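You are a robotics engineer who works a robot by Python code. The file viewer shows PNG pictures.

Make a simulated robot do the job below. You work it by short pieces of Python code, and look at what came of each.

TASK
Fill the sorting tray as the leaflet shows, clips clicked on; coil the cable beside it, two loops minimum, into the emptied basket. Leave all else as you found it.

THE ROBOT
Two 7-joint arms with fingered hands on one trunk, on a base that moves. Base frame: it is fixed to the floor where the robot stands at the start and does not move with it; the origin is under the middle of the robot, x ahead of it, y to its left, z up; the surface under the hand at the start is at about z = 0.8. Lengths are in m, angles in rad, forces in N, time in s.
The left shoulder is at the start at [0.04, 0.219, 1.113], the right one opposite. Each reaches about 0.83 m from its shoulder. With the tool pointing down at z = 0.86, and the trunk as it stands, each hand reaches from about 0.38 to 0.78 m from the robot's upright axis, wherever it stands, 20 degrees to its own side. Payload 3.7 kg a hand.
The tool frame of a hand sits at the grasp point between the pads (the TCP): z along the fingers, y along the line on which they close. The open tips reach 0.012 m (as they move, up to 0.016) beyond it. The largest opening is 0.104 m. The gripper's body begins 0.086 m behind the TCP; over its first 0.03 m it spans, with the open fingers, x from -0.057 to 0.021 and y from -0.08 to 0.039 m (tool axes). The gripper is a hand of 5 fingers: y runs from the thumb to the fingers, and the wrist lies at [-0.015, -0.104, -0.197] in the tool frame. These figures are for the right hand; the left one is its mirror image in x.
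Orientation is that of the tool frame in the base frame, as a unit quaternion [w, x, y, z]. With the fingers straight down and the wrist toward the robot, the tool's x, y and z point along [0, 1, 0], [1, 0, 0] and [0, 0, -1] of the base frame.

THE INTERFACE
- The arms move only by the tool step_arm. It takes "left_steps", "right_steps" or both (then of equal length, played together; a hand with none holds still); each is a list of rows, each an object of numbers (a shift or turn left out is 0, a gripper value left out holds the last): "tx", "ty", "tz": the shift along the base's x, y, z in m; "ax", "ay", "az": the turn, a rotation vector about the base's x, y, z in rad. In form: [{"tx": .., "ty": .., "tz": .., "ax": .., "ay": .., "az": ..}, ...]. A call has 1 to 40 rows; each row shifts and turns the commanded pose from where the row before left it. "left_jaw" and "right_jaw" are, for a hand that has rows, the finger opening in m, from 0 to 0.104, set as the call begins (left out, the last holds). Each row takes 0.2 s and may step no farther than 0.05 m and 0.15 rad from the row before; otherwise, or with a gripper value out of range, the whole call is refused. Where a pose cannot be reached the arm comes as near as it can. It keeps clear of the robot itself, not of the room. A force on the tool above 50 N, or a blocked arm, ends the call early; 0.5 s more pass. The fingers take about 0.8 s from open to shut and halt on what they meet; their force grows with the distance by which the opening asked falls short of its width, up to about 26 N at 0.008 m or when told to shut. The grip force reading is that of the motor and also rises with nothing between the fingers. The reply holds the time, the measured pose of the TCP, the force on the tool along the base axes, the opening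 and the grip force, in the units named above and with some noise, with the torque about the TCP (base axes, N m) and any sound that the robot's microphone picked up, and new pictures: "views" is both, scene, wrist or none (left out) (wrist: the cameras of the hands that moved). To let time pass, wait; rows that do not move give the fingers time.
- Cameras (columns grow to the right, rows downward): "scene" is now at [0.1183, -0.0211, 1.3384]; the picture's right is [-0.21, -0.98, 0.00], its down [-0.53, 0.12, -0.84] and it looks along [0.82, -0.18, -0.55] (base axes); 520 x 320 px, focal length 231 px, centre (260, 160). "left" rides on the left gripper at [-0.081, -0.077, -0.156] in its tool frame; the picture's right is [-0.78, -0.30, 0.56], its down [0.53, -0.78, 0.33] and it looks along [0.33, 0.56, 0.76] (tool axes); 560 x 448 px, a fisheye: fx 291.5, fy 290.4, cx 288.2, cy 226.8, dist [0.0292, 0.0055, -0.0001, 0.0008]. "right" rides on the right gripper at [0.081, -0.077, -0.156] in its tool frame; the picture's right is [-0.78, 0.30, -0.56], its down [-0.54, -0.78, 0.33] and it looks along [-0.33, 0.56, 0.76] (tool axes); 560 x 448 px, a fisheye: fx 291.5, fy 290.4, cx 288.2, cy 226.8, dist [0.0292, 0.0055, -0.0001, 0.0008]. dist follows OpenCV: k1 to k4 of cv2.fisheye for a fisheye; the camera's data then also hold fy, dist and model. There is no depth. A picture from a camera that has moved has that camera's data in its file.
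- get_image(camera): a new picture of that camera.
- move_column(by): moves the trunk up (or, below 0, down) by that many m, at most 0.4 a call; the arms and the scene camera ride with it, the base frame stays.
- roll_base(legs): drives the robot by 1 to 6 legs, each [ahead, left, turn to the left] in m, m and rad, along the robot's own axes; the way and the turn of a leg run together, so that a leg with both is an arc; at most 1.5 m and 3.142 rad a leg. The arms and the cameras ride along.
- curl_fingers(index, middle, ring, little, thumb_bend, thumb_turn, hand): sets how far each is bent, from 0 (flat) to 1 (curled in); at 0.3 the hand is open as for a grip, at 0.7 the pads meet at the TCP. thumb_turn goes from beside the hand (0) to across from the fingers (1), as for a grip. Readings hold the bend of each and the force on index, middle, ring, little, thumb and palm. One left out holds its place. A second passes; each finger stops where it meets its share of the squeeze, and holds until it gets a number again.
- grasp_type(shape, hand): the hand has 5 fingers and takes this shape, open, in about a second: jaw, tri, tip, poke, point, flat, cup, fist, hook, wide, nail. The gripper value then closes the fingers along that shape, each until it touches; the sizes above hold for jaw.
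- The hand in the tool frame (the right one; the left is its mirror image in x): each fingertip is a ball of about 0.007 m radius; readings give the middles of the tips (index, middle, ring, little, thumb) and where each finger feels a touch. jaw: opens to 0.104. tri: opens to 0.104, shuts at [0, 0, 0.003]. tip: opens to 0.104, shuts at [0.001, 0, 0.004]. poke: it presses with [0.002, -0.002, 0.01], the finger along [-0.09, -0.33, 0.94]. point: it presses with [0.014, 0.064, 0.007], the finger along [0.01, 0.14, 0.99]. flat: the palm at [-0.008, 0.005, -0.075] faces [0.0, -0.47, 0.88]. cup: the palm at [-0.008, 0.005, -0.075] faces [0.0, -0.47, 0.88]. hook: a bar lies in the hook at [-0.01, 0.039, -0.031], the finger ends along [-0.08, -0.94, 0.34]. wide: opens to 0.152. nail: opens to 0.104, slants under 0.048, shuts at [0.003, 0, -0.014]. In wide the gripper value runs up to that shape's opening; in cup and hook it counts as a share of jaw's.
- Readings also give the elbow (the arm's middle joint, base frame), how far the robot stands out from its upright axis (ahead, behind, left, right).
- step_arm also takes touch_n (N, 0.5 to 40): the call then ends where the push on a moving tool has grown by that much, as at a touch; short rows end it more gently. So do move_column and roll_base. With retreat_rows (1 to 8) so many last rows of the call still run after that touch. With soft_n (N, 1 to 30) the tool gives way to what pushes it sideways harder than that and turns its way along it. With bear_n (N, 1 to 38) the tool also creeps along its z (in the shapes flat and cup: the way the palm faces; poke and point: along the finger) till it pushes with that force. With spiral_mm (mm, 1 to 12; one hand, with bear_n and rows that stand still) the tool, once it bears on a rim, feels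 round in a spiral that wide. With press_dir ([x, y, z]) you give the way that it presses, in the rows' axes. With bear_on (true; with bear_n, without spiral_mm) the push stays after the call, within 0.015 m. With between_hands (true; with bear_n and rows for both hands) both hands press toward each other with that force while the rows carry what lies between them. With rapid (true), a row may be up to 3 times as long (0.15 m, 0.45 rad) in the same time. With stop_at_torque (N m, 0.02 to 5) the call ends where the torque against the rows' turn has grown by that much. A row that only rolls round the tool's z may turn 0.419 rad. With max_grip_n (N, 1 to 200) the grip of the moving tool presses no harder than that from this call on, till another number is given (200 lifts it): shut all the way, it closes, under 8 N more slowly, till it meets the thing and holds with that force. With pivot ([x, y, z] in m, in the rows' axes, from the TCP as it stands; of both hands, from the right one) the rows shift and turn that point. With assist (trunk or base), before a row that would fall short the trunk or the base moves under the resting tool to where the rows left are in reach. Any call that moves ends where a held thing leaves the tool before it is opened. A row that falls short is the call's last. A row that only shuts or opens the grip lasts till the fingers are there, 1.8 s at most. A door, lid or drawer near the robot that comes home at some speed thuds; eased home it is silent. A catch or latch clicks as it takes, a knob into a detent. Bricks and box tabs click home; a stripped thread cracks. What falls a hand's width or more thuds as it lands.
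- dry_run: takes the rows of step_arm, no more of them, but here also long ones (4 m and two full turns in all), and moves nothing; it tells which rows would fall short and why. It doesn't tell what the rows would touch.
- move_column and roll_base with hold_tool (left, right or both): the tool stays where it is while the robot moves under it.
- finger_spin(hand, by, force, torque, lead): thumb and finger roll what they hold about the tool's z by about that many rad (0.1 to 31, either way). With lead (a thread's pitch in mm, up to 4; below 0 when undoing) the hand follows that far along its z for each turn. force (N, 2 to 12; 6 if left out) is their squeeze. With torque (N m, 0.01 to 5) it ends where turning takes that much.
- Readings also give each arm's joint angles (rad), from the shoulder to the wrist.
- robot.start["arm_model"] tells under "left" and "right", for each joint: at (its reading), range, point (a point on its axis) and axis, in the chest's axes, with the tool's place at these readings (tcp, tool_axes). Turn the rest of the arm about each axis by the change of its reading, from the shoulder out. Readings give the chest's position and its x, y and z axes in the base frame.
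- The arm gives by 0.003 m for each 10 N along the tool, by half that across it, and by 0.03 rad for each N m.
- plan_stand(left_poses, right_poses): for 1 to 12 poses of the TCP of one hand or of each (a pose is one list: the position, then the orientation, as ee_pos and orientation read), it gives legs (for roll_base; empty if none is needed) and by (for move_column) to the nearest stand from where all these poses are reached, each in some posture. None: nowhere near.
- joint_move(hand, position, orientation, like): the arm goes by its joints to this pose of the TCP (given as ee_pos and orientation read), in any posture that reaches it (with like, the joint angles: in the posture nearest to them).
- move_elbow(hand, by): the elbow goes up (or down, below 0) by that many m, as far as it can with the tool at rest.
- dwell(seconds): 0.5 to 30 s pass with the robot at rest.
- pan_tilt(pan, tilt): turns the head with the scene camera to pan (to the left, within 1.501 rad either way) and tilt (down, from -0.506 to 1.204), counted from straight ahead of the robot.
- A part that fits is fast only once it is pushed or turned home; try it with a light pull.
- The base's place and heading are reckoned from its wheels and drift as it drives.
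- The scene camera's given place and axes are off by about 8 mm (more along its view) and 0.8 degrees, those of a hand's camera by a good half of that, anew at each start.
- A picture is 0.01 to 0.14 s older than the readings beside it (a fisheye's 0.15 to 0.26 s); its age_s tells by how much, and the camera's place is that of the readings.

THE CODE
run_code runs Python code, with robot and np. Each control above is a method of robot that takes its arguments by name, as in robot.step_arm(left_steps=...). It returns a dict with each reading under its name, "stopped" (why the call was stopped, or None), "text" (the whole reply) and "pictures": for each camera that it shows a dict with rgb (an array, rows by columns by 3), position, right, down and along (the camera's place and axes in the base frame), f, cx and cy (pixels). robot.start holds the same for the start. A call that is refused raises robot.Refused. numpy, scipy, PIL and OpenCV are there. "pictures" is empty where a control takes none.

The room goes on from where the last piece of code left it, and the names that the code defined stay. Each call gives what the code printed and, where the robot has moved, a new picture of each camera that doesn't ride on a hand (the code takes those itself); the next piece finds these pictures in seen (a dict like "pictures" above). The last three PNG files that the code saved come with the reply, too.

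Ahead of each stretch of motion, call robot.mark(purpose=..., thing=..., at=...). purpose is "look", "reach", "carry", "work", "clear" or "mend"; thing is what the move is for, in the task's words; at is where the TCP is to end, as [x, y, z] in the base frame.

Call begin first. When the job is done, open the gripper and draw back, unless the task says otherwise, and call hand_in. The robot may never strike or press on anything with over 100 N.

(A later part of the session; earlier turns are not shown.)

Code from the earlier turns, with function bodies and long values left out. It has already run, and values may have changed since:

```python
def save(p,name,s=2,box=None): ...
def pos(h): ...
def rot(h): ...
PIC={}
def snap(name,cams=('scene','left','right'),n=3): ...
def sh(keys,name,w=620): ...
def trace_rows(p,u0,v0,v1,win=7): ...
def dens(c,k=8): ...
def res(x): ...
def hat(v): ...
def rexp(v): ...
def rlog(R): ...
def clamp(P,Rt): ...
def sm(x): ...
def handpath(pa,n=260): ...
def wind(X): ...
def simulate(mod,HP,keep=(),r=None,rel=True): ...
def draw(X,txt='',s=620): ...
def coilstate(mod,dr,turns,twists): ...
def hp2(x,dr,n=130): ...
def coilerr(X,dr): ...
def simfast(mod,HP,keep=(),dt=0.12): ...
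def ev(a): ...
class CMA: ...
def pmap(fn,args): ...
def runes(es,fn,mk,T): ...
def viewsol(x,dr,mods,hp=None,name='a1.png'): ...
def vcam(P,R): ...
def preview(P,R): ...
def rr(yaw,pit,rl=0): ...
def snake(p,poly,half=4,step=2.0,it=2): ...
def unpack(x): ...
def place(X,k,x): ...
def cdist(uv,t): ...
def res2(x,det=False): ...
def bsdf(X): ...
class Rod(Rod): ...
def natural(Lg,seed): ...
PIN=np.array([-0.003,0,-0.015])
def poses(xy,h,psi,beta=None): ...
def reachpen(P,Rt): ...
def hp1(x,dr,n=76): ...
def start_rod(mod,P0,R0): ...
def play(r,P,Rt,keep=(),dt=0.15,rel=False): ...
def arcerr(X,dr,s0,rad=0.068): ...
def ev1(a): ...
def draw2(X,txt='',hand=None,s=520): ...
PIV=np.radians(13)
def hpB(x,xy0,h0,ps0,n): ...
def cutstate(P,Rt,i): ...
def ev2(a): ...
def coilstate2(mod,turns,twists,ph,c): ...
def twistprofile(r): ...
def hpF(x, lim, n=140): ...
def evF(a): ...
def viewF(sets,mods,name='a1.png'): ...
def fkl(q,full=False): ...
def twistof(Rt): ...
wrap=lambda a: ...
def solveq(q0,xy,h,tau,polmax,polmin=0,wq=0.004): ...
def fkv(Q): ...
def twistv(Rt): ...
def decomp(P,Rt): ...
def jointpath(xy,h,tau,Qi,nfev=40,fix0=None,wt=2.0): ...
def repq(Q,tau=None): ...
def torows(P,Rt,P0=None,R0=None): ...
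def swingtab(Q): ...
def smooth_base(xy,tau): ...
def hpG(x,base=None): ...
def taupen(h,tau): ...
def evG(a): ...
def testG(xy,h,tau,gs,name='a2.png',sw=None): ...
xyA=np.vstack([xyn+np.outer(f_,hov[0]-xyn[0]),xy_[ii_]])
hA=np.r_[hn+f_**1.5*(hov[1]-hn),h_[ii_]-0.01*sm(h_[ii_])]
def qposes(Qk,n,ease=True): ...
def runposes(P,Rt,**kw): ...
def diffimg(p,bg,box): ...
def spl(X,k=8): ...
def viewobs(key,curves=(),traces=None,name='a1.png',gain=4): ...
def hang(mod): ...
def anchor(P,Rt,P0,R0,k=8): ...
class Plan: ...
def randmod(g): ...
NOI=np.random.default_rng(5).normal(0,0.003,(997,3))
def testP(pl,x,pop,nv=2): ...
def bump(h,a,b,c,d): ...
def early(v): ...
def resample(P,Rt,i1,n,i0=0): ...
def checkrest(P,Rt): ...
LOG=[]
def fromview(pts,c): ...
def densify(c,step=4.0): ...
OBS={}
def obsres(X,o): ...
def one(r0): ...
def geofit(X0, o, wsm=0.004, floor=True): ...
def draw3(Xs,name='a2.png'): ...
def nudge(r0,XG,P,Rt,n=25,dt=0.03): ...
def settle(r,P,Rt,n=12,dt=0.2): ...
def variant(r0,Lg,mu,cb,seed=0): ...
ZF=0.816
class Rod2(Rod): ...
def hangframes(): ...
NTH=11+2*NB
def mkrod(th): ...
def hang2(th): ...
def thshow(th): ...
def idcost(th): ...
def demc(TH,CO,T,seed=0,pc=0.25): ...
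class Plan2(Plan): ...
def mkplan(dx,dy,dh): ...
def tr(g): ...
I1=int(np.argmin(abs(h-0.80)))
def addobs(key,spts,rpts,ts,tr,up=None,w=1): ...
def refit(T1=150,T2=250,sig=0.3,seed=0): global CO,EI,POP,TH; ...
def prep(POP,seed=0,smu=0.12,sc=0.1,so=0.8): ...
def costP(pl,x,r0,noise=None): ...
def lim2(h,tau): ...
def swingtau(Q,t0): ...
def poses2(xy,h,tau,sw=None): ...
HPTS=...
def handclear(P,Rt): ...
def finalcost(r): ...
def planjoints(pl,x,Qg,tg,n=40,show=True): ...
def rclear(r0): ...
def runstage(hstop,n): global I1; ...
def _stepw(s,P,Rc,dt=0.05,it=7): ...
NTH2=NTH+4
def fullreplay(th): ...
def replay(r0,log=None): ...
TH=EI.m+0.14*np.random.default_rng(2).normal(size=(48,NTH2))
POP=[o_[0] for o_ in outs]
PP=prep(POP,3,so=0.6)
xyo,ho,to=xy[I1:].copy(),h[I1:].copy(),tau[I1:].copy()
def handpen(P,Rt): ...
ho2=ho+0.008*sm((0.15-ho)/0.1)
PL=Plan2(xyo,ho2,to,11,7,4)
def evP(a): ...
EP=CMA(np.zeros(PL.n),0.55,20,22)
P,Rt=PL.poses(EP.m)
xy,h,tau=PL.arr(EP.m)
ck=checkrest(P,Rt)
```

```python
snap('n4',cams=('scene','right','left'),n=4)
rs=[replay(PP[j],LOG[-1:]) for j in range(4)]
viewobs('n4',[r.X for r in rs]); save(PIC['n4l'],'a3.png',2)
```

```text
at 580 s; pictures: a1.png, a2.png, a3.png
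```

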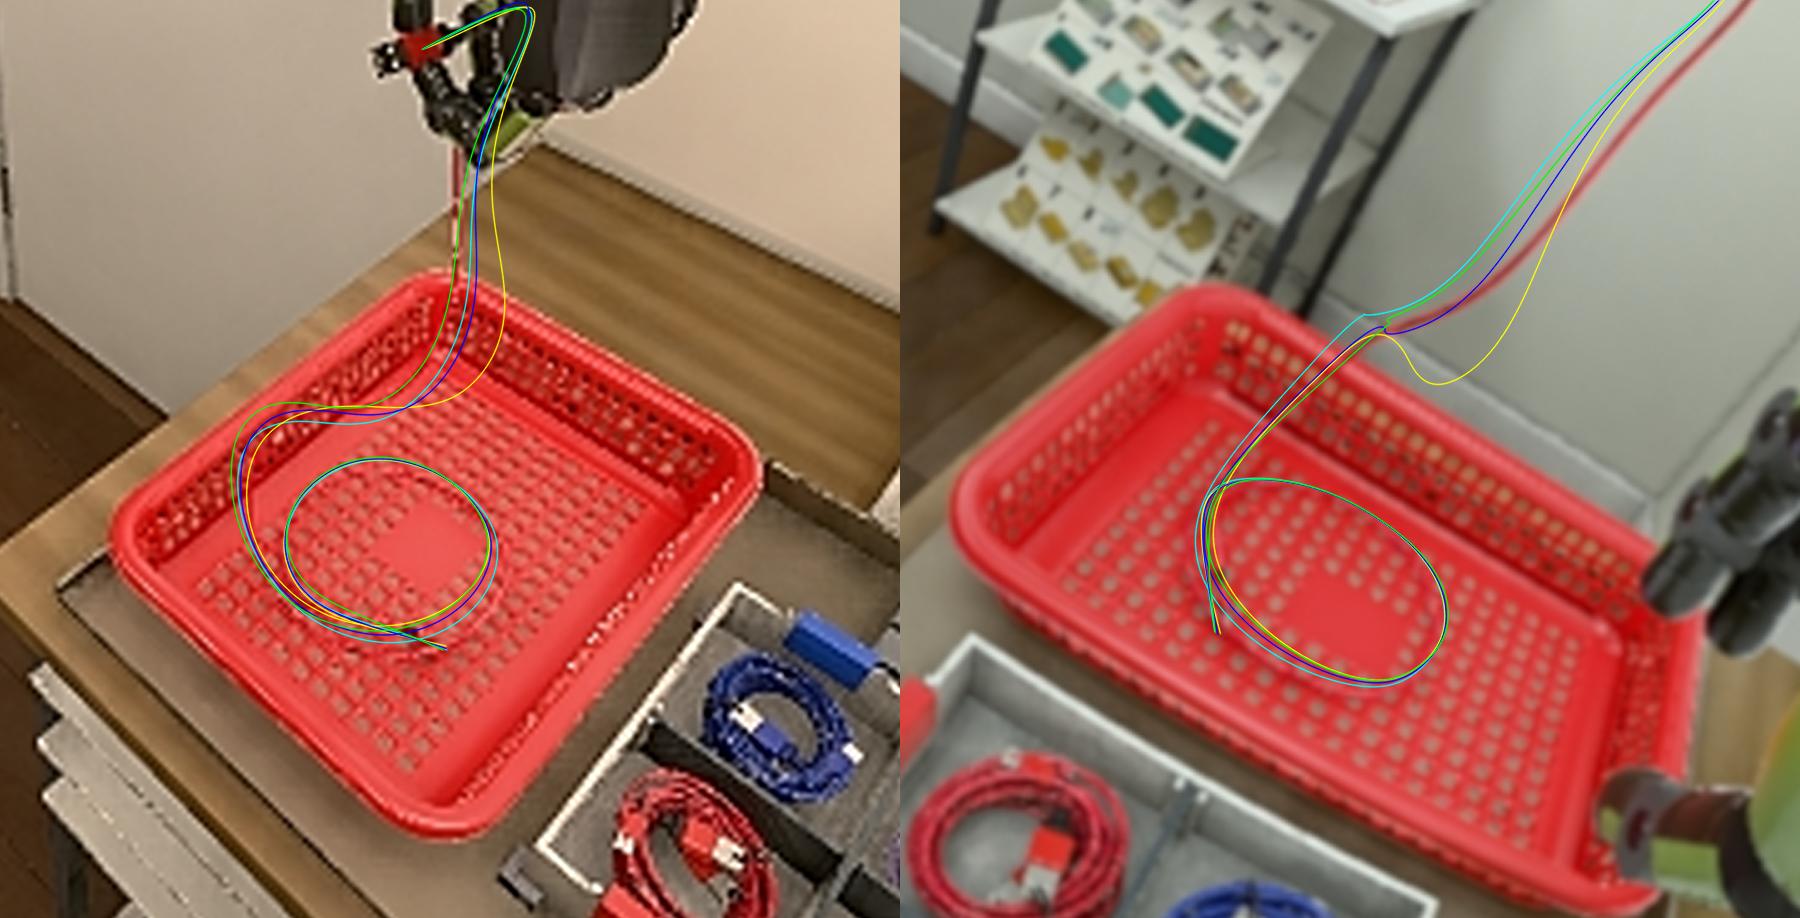

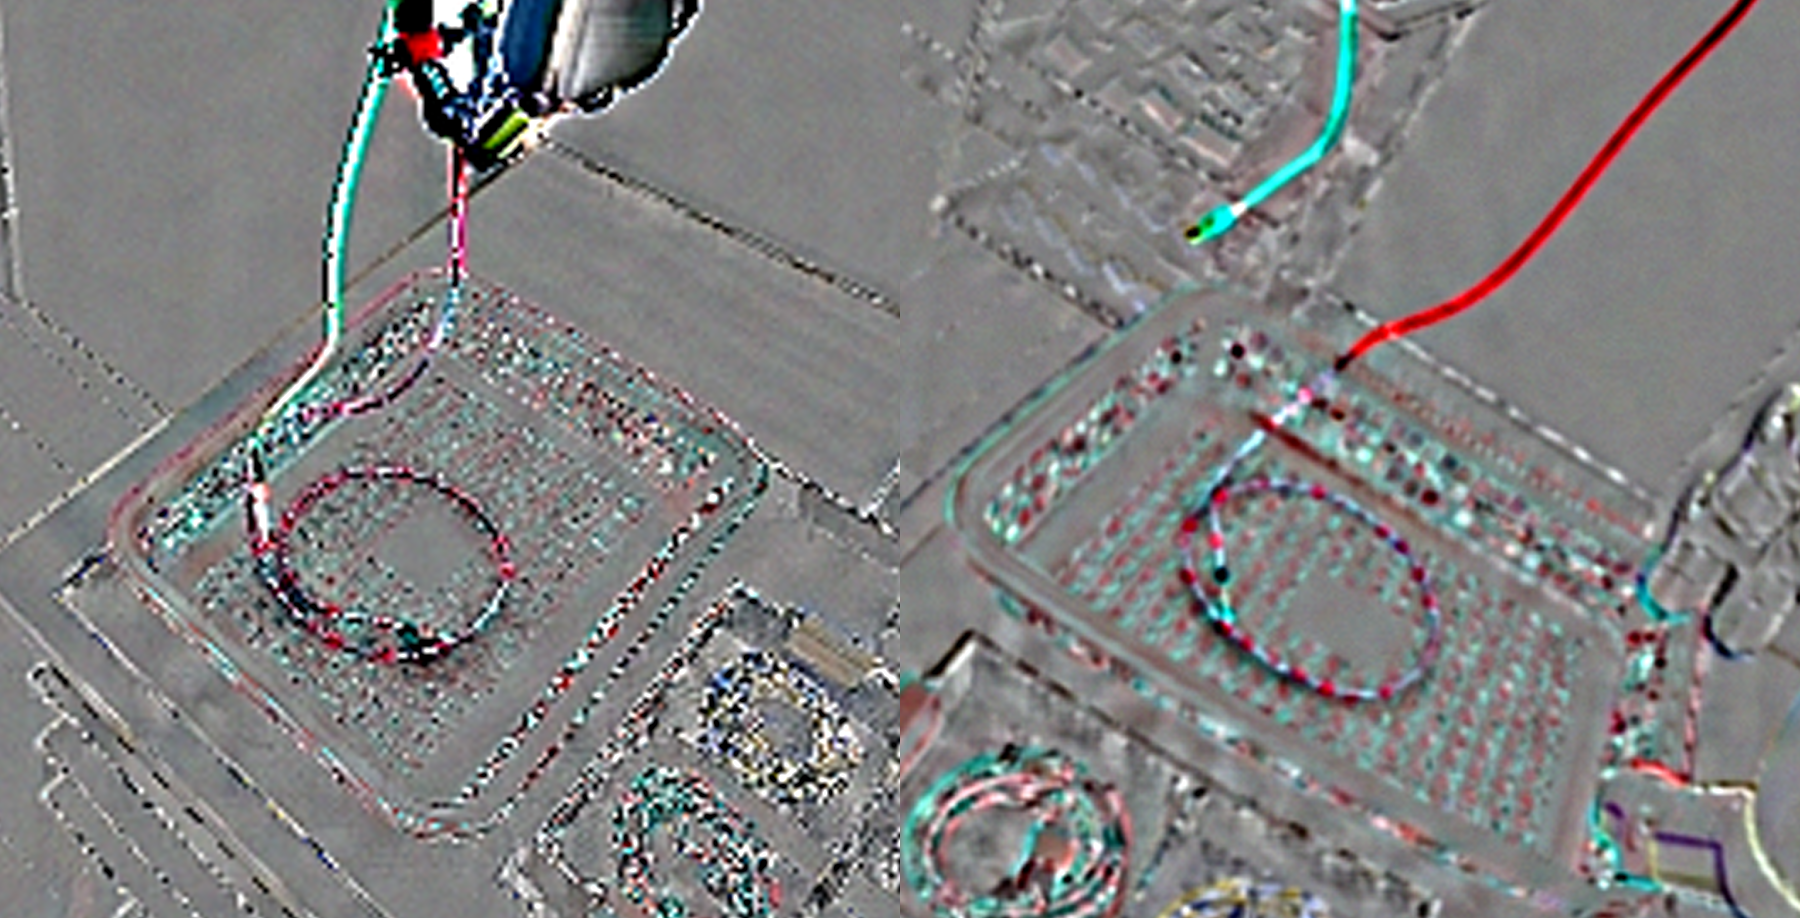

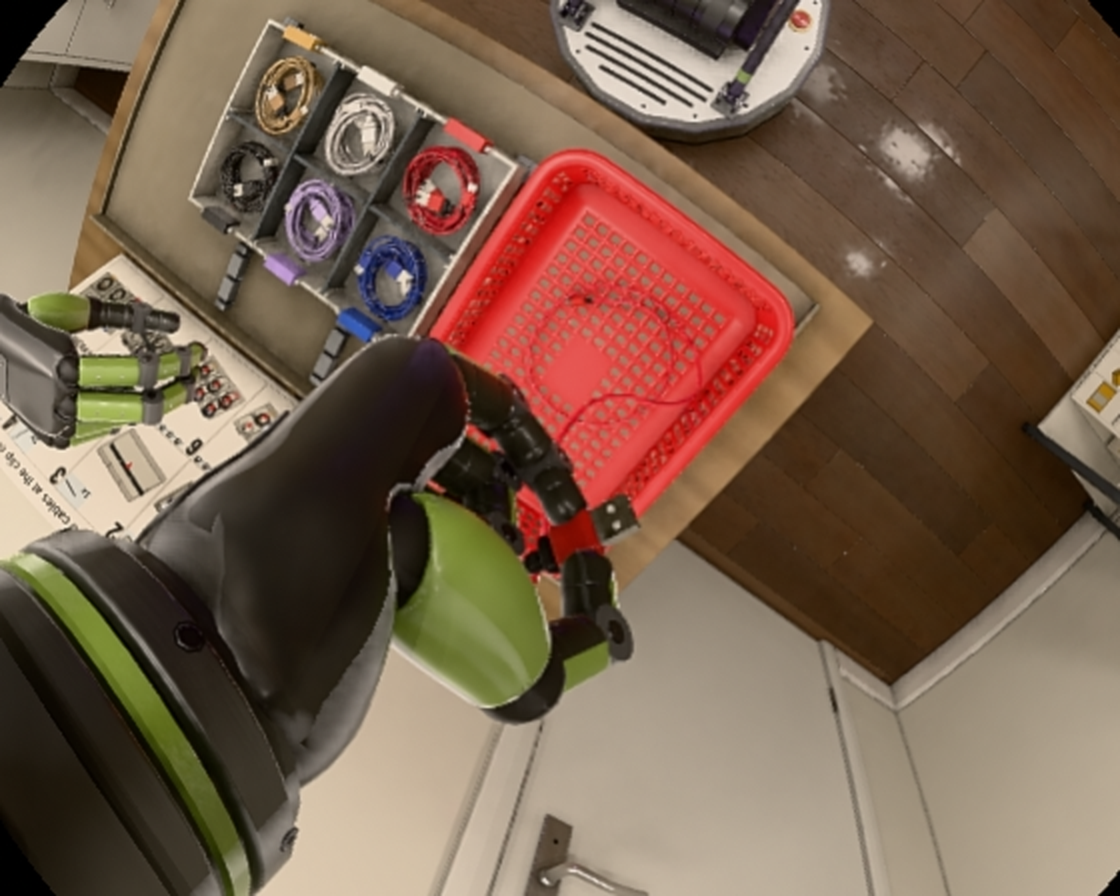

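```python
o4=addobs('n4',[[(457,155),(458,220),(456,290),(440,340),(412,378),(375,400),(330,409),(290,416)],[(250,480),(255,535),(272,580),(300,615),(333,640),(385,656),(435,648),(478,625),(503,592),(508,565),(494,528),(462,494),(410,472),(360,470),(318,485),(290,515),(280,550),(292,585),(322,608),(365,621),(405,630)]],
 [[(1745,3),(1690,62),(1630,125),(1570,195),(1510,265),(1460,304),(1410,324),(1380,333),(1345,360),(1303,398),(1255,441),(1222,480),(1190,526),(1187,576),(1205,612),(1237,643),(1280,672),(1327,689),(1384,692),(1420,666),(1437,620),(1423,576),(1403,547),(1360,513),(1317,493),(1270,483),(1232,487)],[(1213,510),(1217,545),(1222,575)]],(446,642),(1229,625),w=1.5)
OBS['n0']['w']=0.3; OBS['n1']['w']=0.4; OBS['n2']['w']=0.7
CO=np.array(pmap(idcost,list(TH))); print(np.sort(CO)[:8].round(1)); EI=CMA(TH[np.argsort(CO)[:4]].mean(0),0.25,24,6); runes(EI,idcost,lambda x,g:x,400); thshow(EI.m[:NTH]); print(EI.m[NTH:].round(2))
r,out=fullreplay(EI.m); print({k:np.sqrt((obsres(out[o_['nlog']],o_)**2).mean()).round(4) for k,o_ in OBS.items()}); XG4=geofit(r.X,o4); viewobs('n4',[r.X,XG4],o4); draw3([XG4,r.X])
```

```text
(array([0.67809708, 0.0928919 , 0.81680385]), [array([-0.1, -0.6]), array([-1. ,  0.5])])
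[92.6 95.9 98.2 99.2 99.2 99.3 99.8 99.9]
402 160 0.01 [[77594, 77654], [77492, 77661], [77536, 77647], [77566, 77686], [77537, 77670], [77517, 77698], [77494, 77660], [77398, 77610], [77418, 77615], [77423, 77587], [77459, 77596], [77437, 77616]]
Lg 0.103 mu 0.46 cb 0.98 tip 0.089 roll 0.0005 rollp 0.0087 fj/B 0.12 zf -0.0005 [-0.4 -0.5  0.6] 2.6
[ 0.73  2.67  0.17 -1.72]
{'n1': np.float64(0.0045), 'n0': np.float64(0.0047), 'n2': np.float64(0.0017), 'n3': np.float64(0.0028), 'n4': np.float64(0.0042)}
geofit rms 0.0009448307049811503
at 580 s; pictures: a1.png, a2.png
```

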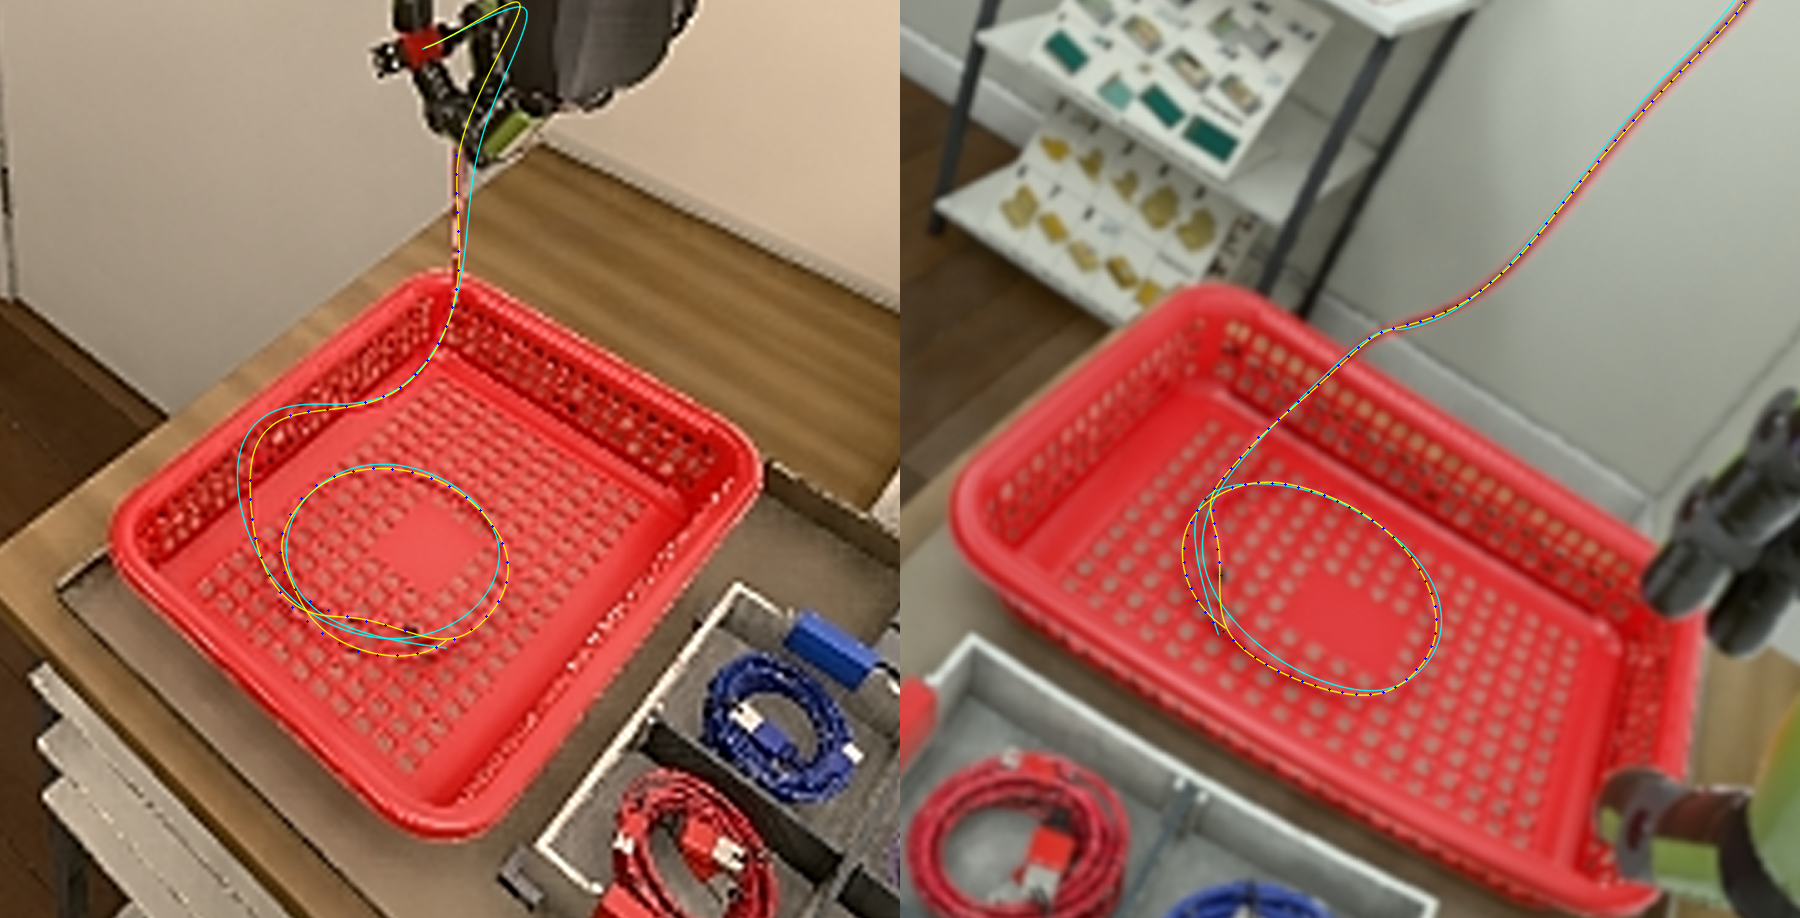

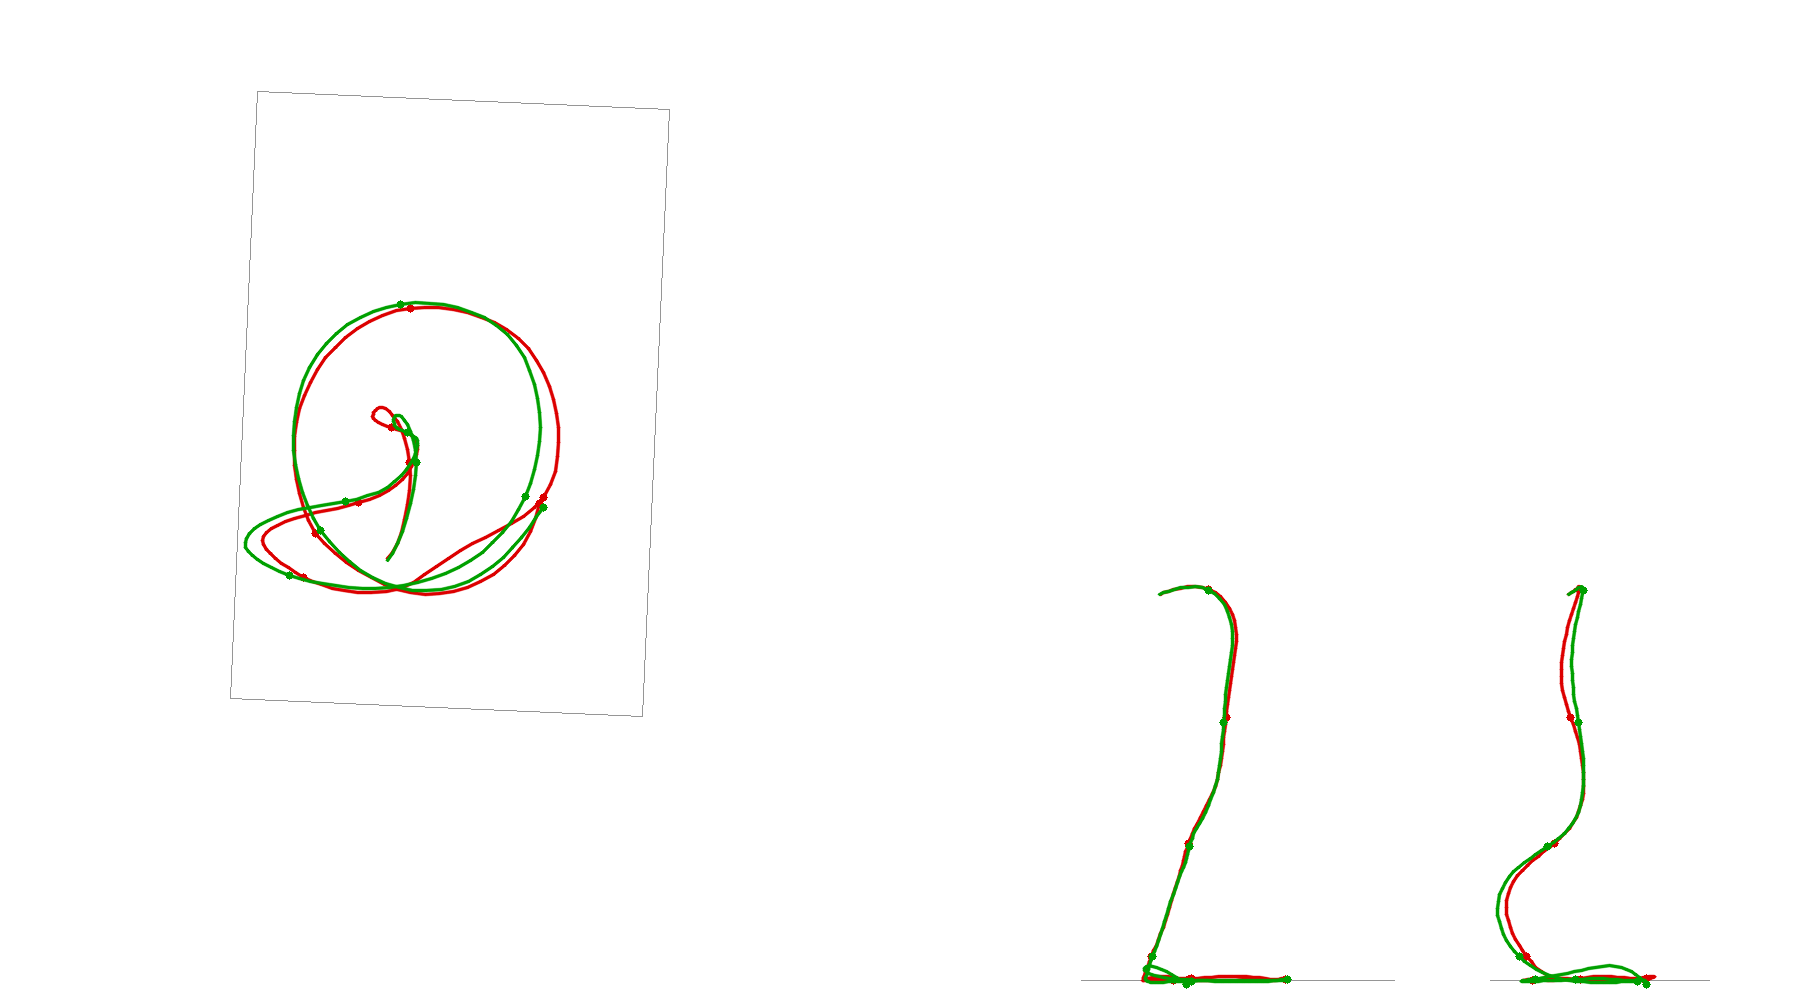

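```python
import inspect
rg=np.random.default_rng(5)
TH=EI.m+0.14*rg.normal(size=(48,NTH2)); CO=np.array(pmap(idcost,list(TH))); print(idcost(EI.m),np.percentile(CO,[5,50,95]))
demc(TH,CO,420,seed=11)
```

```text
77.32346453558146 [ 85.22307666 104.36111566 450.00142335]
acc 0.37 gens 84 cost [81.8 86.3 91.9]
mean [ 0.5 -1.3  0.2  1.3 -0.   1.3 -1.  -0.2 -0.4 -0.4  0.6] sd [0.1 0.2 0.1 0.1 0.3 0.2 0.2 0.3 0.2 0.1 0.2] 0.23
at 580 s; pictures: none, as the robot has not moved
```

```python
POP=pmap(lambda th:fullreplay(th)[0],list(TH))
Pn,Rn=pos('left'),rot('left')
POP2=pmap(lambda r:settle(nudge(r,XG4,Pn,Rn),Pn,Rn),POP[:24])
PP=prep(POP[24:]+POP2,3,so=0.6)
rg=np.random.default_rng(1); PP=[PP[i] for i in rg.permutation(len(PP))]
xyA,hA,tauA=xy[I1:].copy(),h[I1:].copy(),tau[I1:].copy()
print(len(hA))
PL=Plan2(xyA,hA,tauA,10,7,3); PL.Bh=PL.Bx[:,-3:]
print(PL.n)
testP(PL,np.zeros(PL.n),PP)
draw3([XG4,POP[0].X,POP2[0].X])
```

```text
Process ForkProcess-3436:
Traceback (most recent call last):
  File "code194", line 3, in work
    def work(): b.send([fn(x) for x in args[1::2]])
                ~~~~~~^^^^^^^^^^^^^^^^^^^^^^^^^^^^^
_pickle.PicklingError: Can't pickle <class 'Rod2'>: attribute lookup Rod2 on builtins failed
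Traceback (most recent call last):
  File "code255", line 1, in <module>
    POP=pmap(lambda th:fullreplay(th)[0],list(TH))
  File "code194", line 4, in pmap
    p=ctx.Process(target=work); p.start(); mine=[fn(x) for x in args[0::2]]; other=a.recv(); p.join()
                                                                                   ~~~~~~^^
<run_path>.BrokenOff: this piece has run for an hour
at 580 s; pictures: none, as the robot has not moved
```

```python
import time
t0=time.time()
POP=[fullreplay(th)[0] for th in TH]
Pn,Rn=pos('left'),rot('left')
POP2=[settle(nudge(r,XG4,Pn,Rn),Pn,Rn) for r in POP[:24]]
PP=prep(POP[24:]+POP2,3,so=0.6)
rg=np.random.default_rng(1); PP=[PP[i] for i in rg.permutation(len(PP))]
xyA,hA,tauA=xy[I1:].copy(),h[I1:].copy(),tau[I1:].copy()
print(len(hA),time.time()-t0)
PL=Plan2(xyA,hA,tauA,10,7,3); PL.Bh=PL.Bx[:,-3:]
print(PL.n)
testP(PL,np.zeros(PL.n),PP)
draw3([XG4,POP[0].X,POP2[0].X])
```

```text
61 10.698864936828613
30
[(np.float64(0.39), [0.702, 0.141], -167), (np.float64(0.36), [0.724, 0.114], -198), (np.float64(0.34), [0.743, 0.083], -229), (np.float64(0.32), [0.748, 0.059], -258), (np.float64(0.3), [0.732, 0.041], -282), (np.float64(0.28), [0.701, 0.027], -300), (np.float64(0.26), [0.665, 0.018], -310), (np.float64(0.23), [0.631, 0.024], -316), (np.float64(0.2), [0.616, 0.04], -320), (np.float64(0.18), [0.61, 0.058], -327), (np.float64(0.16), [0.609, 0.071], -336), (np.float64(0.15), [0.613, 0.081], -348), (np.float64(0.14), [0.615, 0.091], -356), (np.float64(0.11), [0.62, 0.104], -360), (np.float64(0.09), [0.628, 0.11], -360), (np.float64(0.08), [0.642, 0.116], -362), (np.float64(0.06), [0.656, 0.12], -368), (np.float64(0.05), [0.666, 0.117], -378), (np.float64(0.04), [0.672, 0.111], -387), (np.float64(0.03), [0.679, 0.121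], -401)] hand 0.0
ok 1.0 1.0 [2.45768652 2.22577244]
at 580 s; pictures: a1.png, a2.png
```

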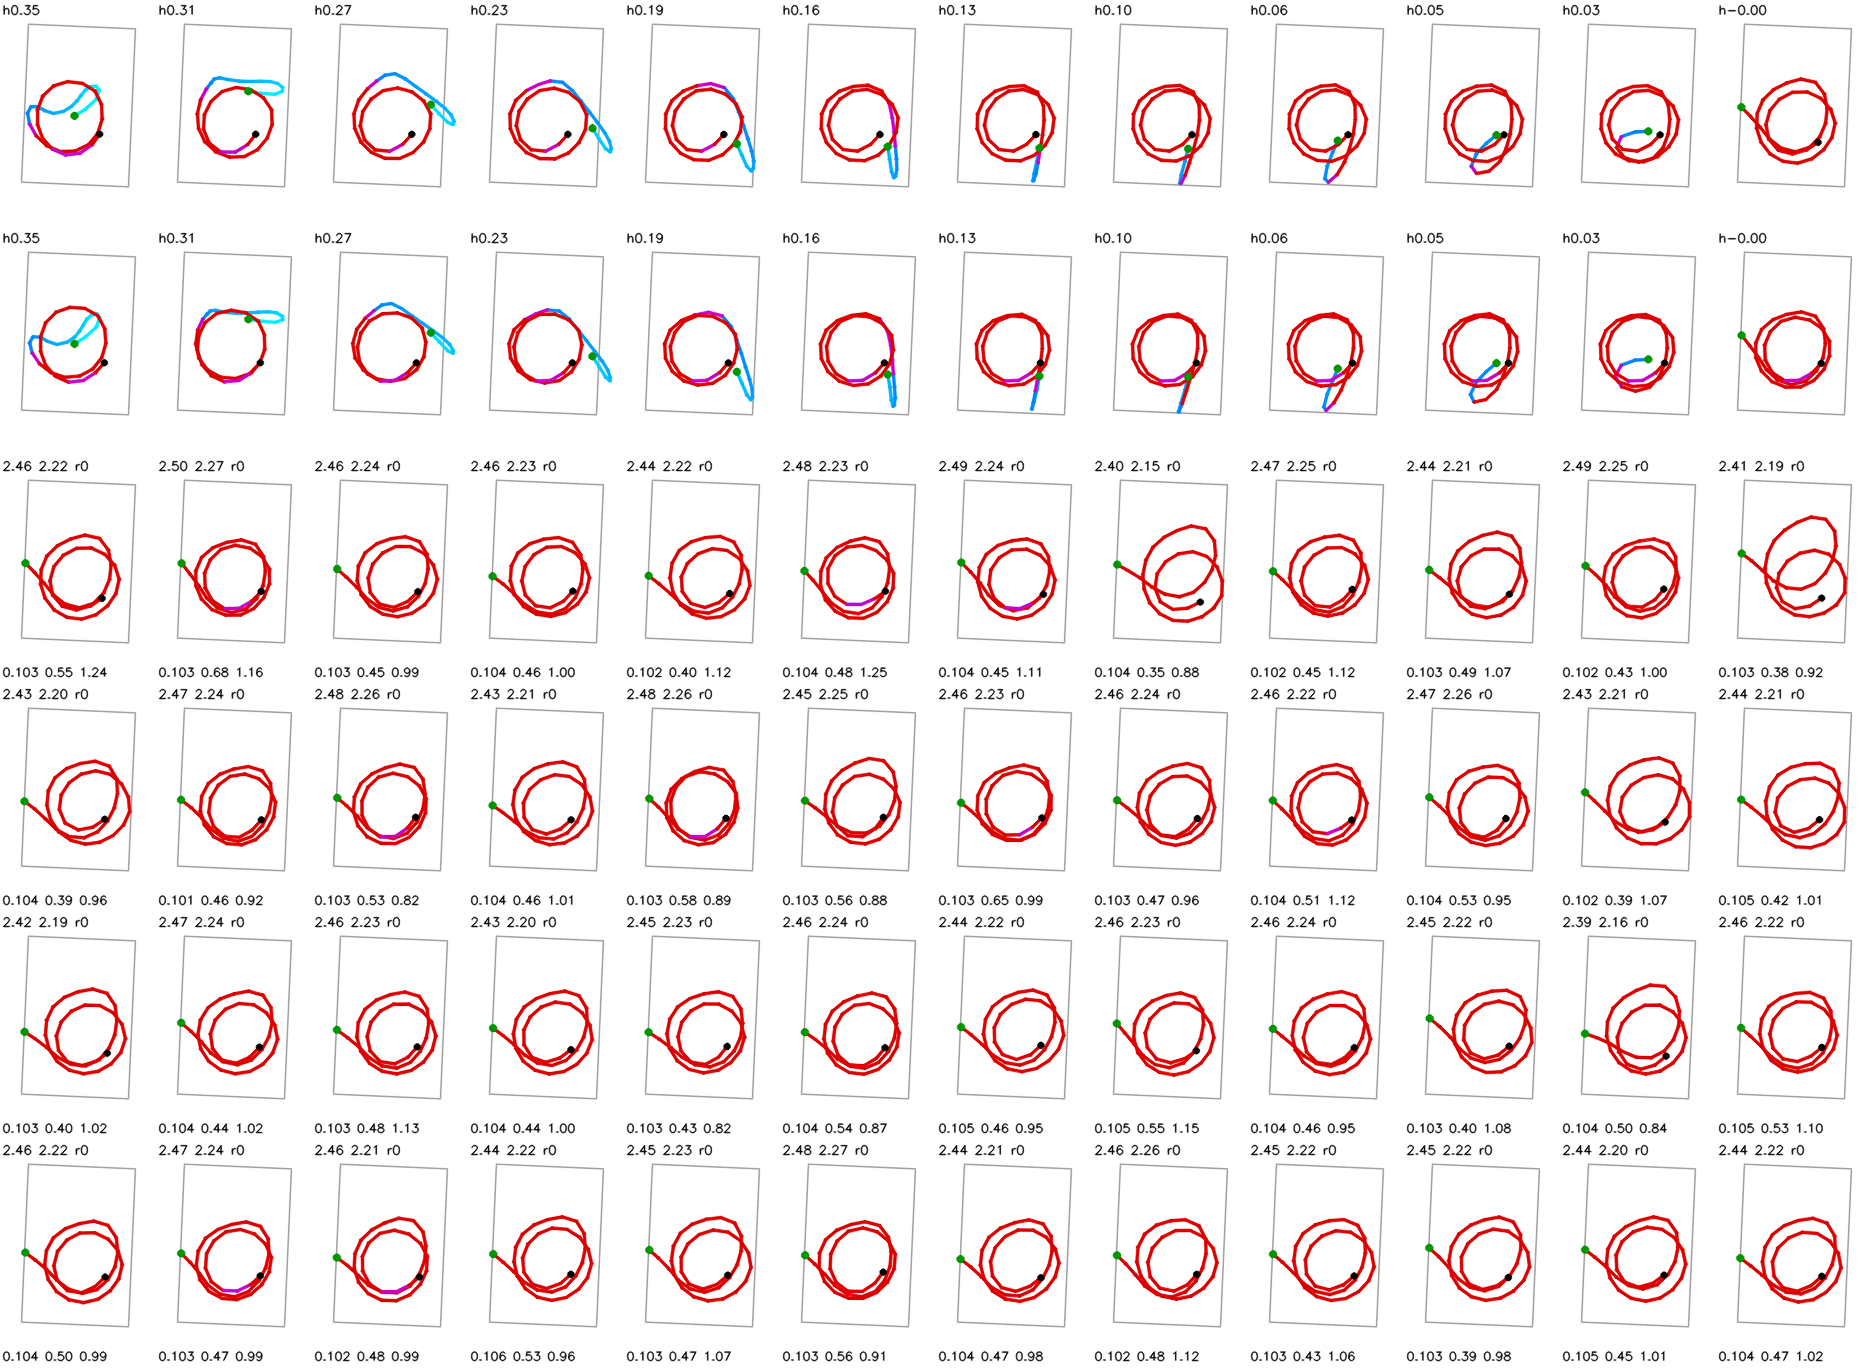

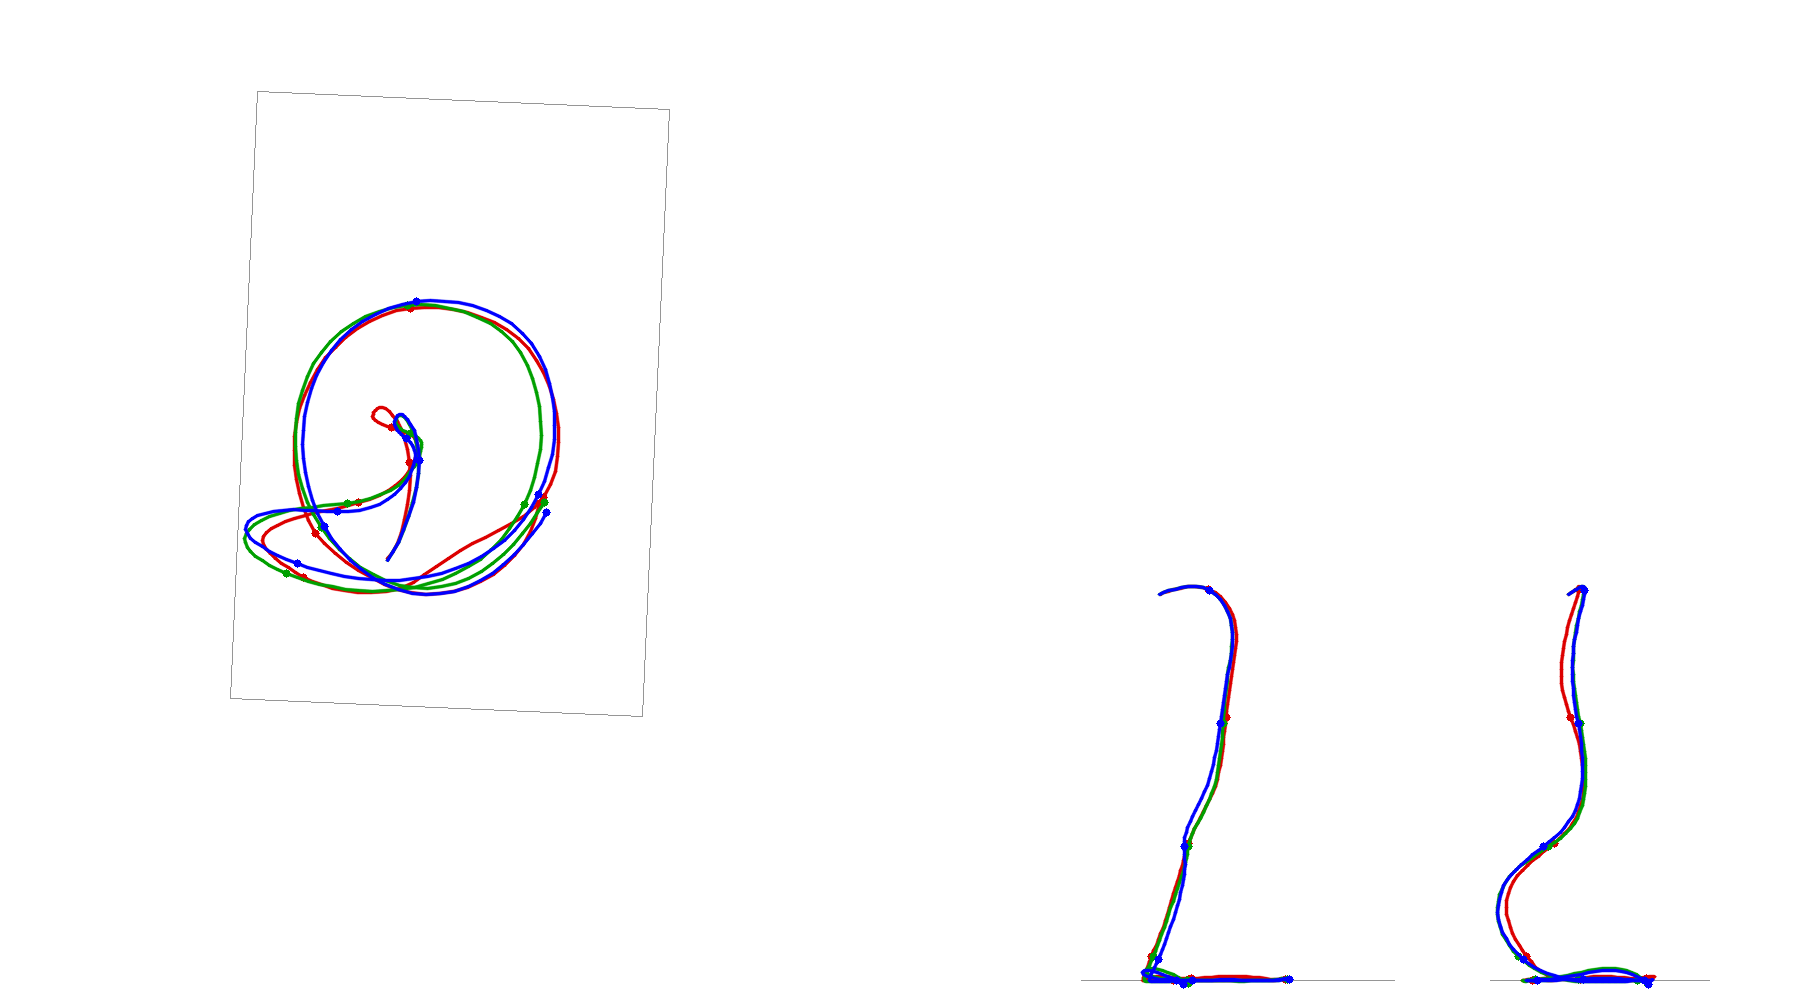

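```python
print(HPTS.shape,PIN,PIV)
EP=CMA(np.zeros(PL.n),0.4,20); runes(EP,evP,lambda x,g:(x,(3*g,3*g+1,3*g+2)),300)
testP(PL,EP.m,PP)
```

```text
(16, 3) [-0.003  0.    -0.015] 0.22689280275926285
302 68 0.07 [[31, 32], [39, 42], [31, 32], [32, 33], [36, 37], [36, 36], [29, 31], [30, 30], [32, 33], [31, 32], [30, 31], [35, 36]]
[(np.float64(0.39), [0.702, 0.141], -167), (np.float64(0.36), [0.712, 0.124], -201), (np.float64(0.34), [0.722, 0.099], -234), (np.float64(0.32), [0.726, 0.076], -261), (np.float64(0.3), [0.717, 0.054], -281), (np.float64(0.28), [0.698, 0.035], -293), (np.float64(0.26), [0.675, 0.022], -302), (np.float64(0.23), [0.649, 0.026], -313), (np.float64(0.2), [0.631, 0.039], -322), (np.float64(0.18), [0.617, 0.051], -332), (np.float64(0.16), [0.609, 0.059], -342), (np.float64(0.15), [0.611, 0.068], -351), (np.float64(0.14), [0.614, 0.086], -359), (np.float64(0.11), [0.622, 0.118], -362), (np.float64(0.09), [0.64, 0.122], -362), (np.float64(0.07), [0.661, 0.116], -365), (np.float64(0.06), [0.67, 0.115], -372), (np.float64(0.05), [0.668, 0.117], -382), (np.float64(0.05), [0.67, 0.114], -389), (np.float64(0.03), [0.686, 0.126], -400)] hand 0.0
ok 1.0 1.0 [2.50655231 2.27823357]
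at 580 s; pictures: a1.png
```

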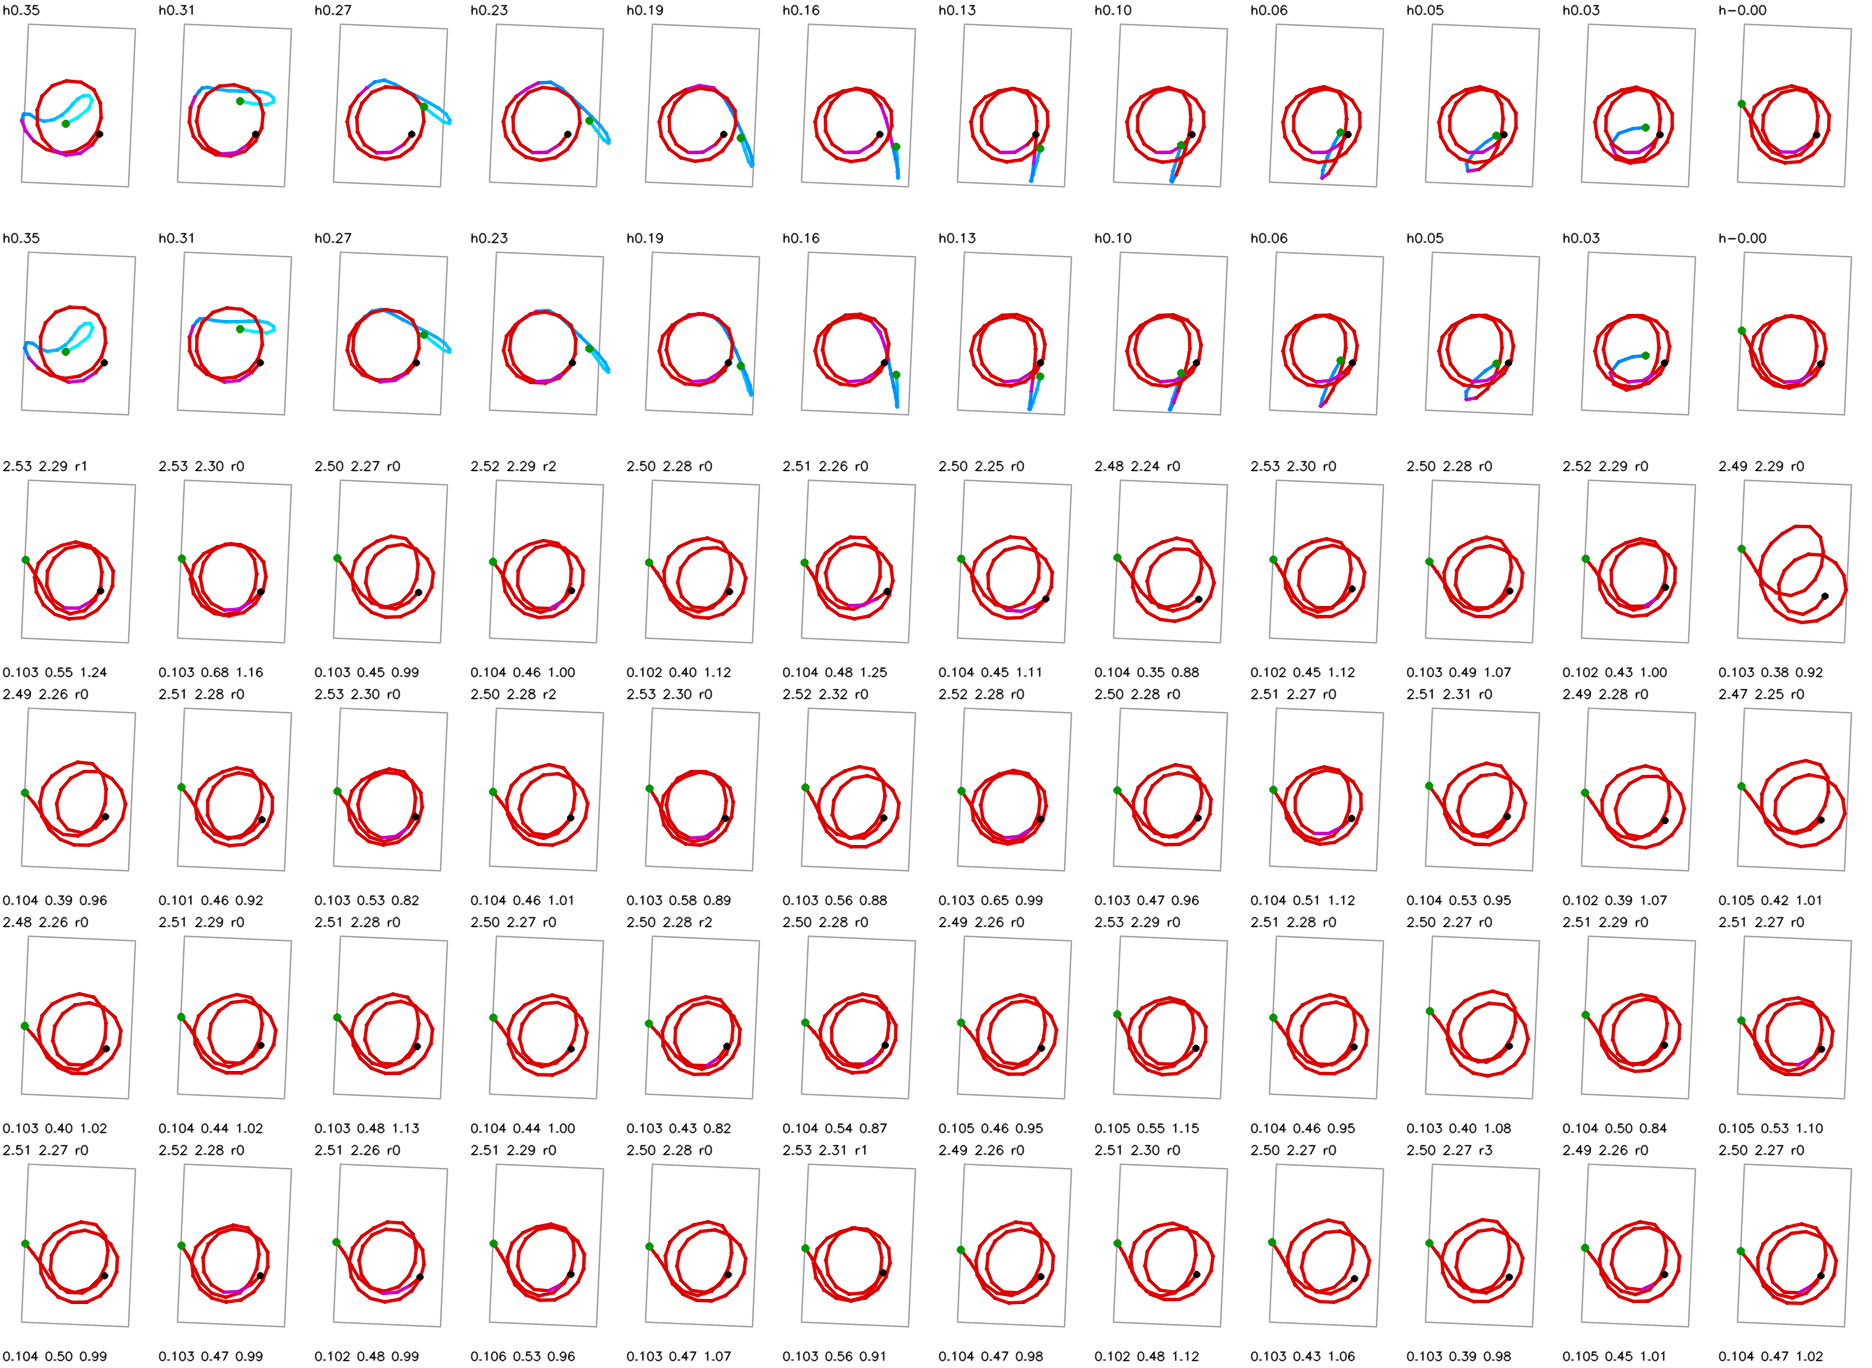

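```python
P,Rt=PL.poses(EP.m); xy,h,tau=PL.arr(EP.m); txt=checkrest(P,Rt); print(txt)
print('dist to right hand',np.linalg.norm(P-pos('right'),axis=1).min())
if txt.startswith('every'):
    runstage(0.22,34)
    snap('n5',cams=('scene','right','left'),n=4)
    PRED=[replay(r,LOG[-1:]) for r in PP[:4]]
    viewobs('n5',[r.X for r in PRED[:2]])
```

```text
every row is in reach

dist to right hand 0.14785486258690148
23 every row is in reach
left fingertips at the last pose, as n 0.013 0.124
stopped None err [ 1.2  1.  -0.6] [-0.3 -0.  -0.1] q [1.791, 0.869, -2.203, 2.229, 0.314, -0.822, -2.149] gap 0.0101 F [0.8, 0.1, 0.4] chest [0.1926, -0.0835, 1.2313] 586.8
at 587 s; pictures: scene, a1.png, a2.png
```

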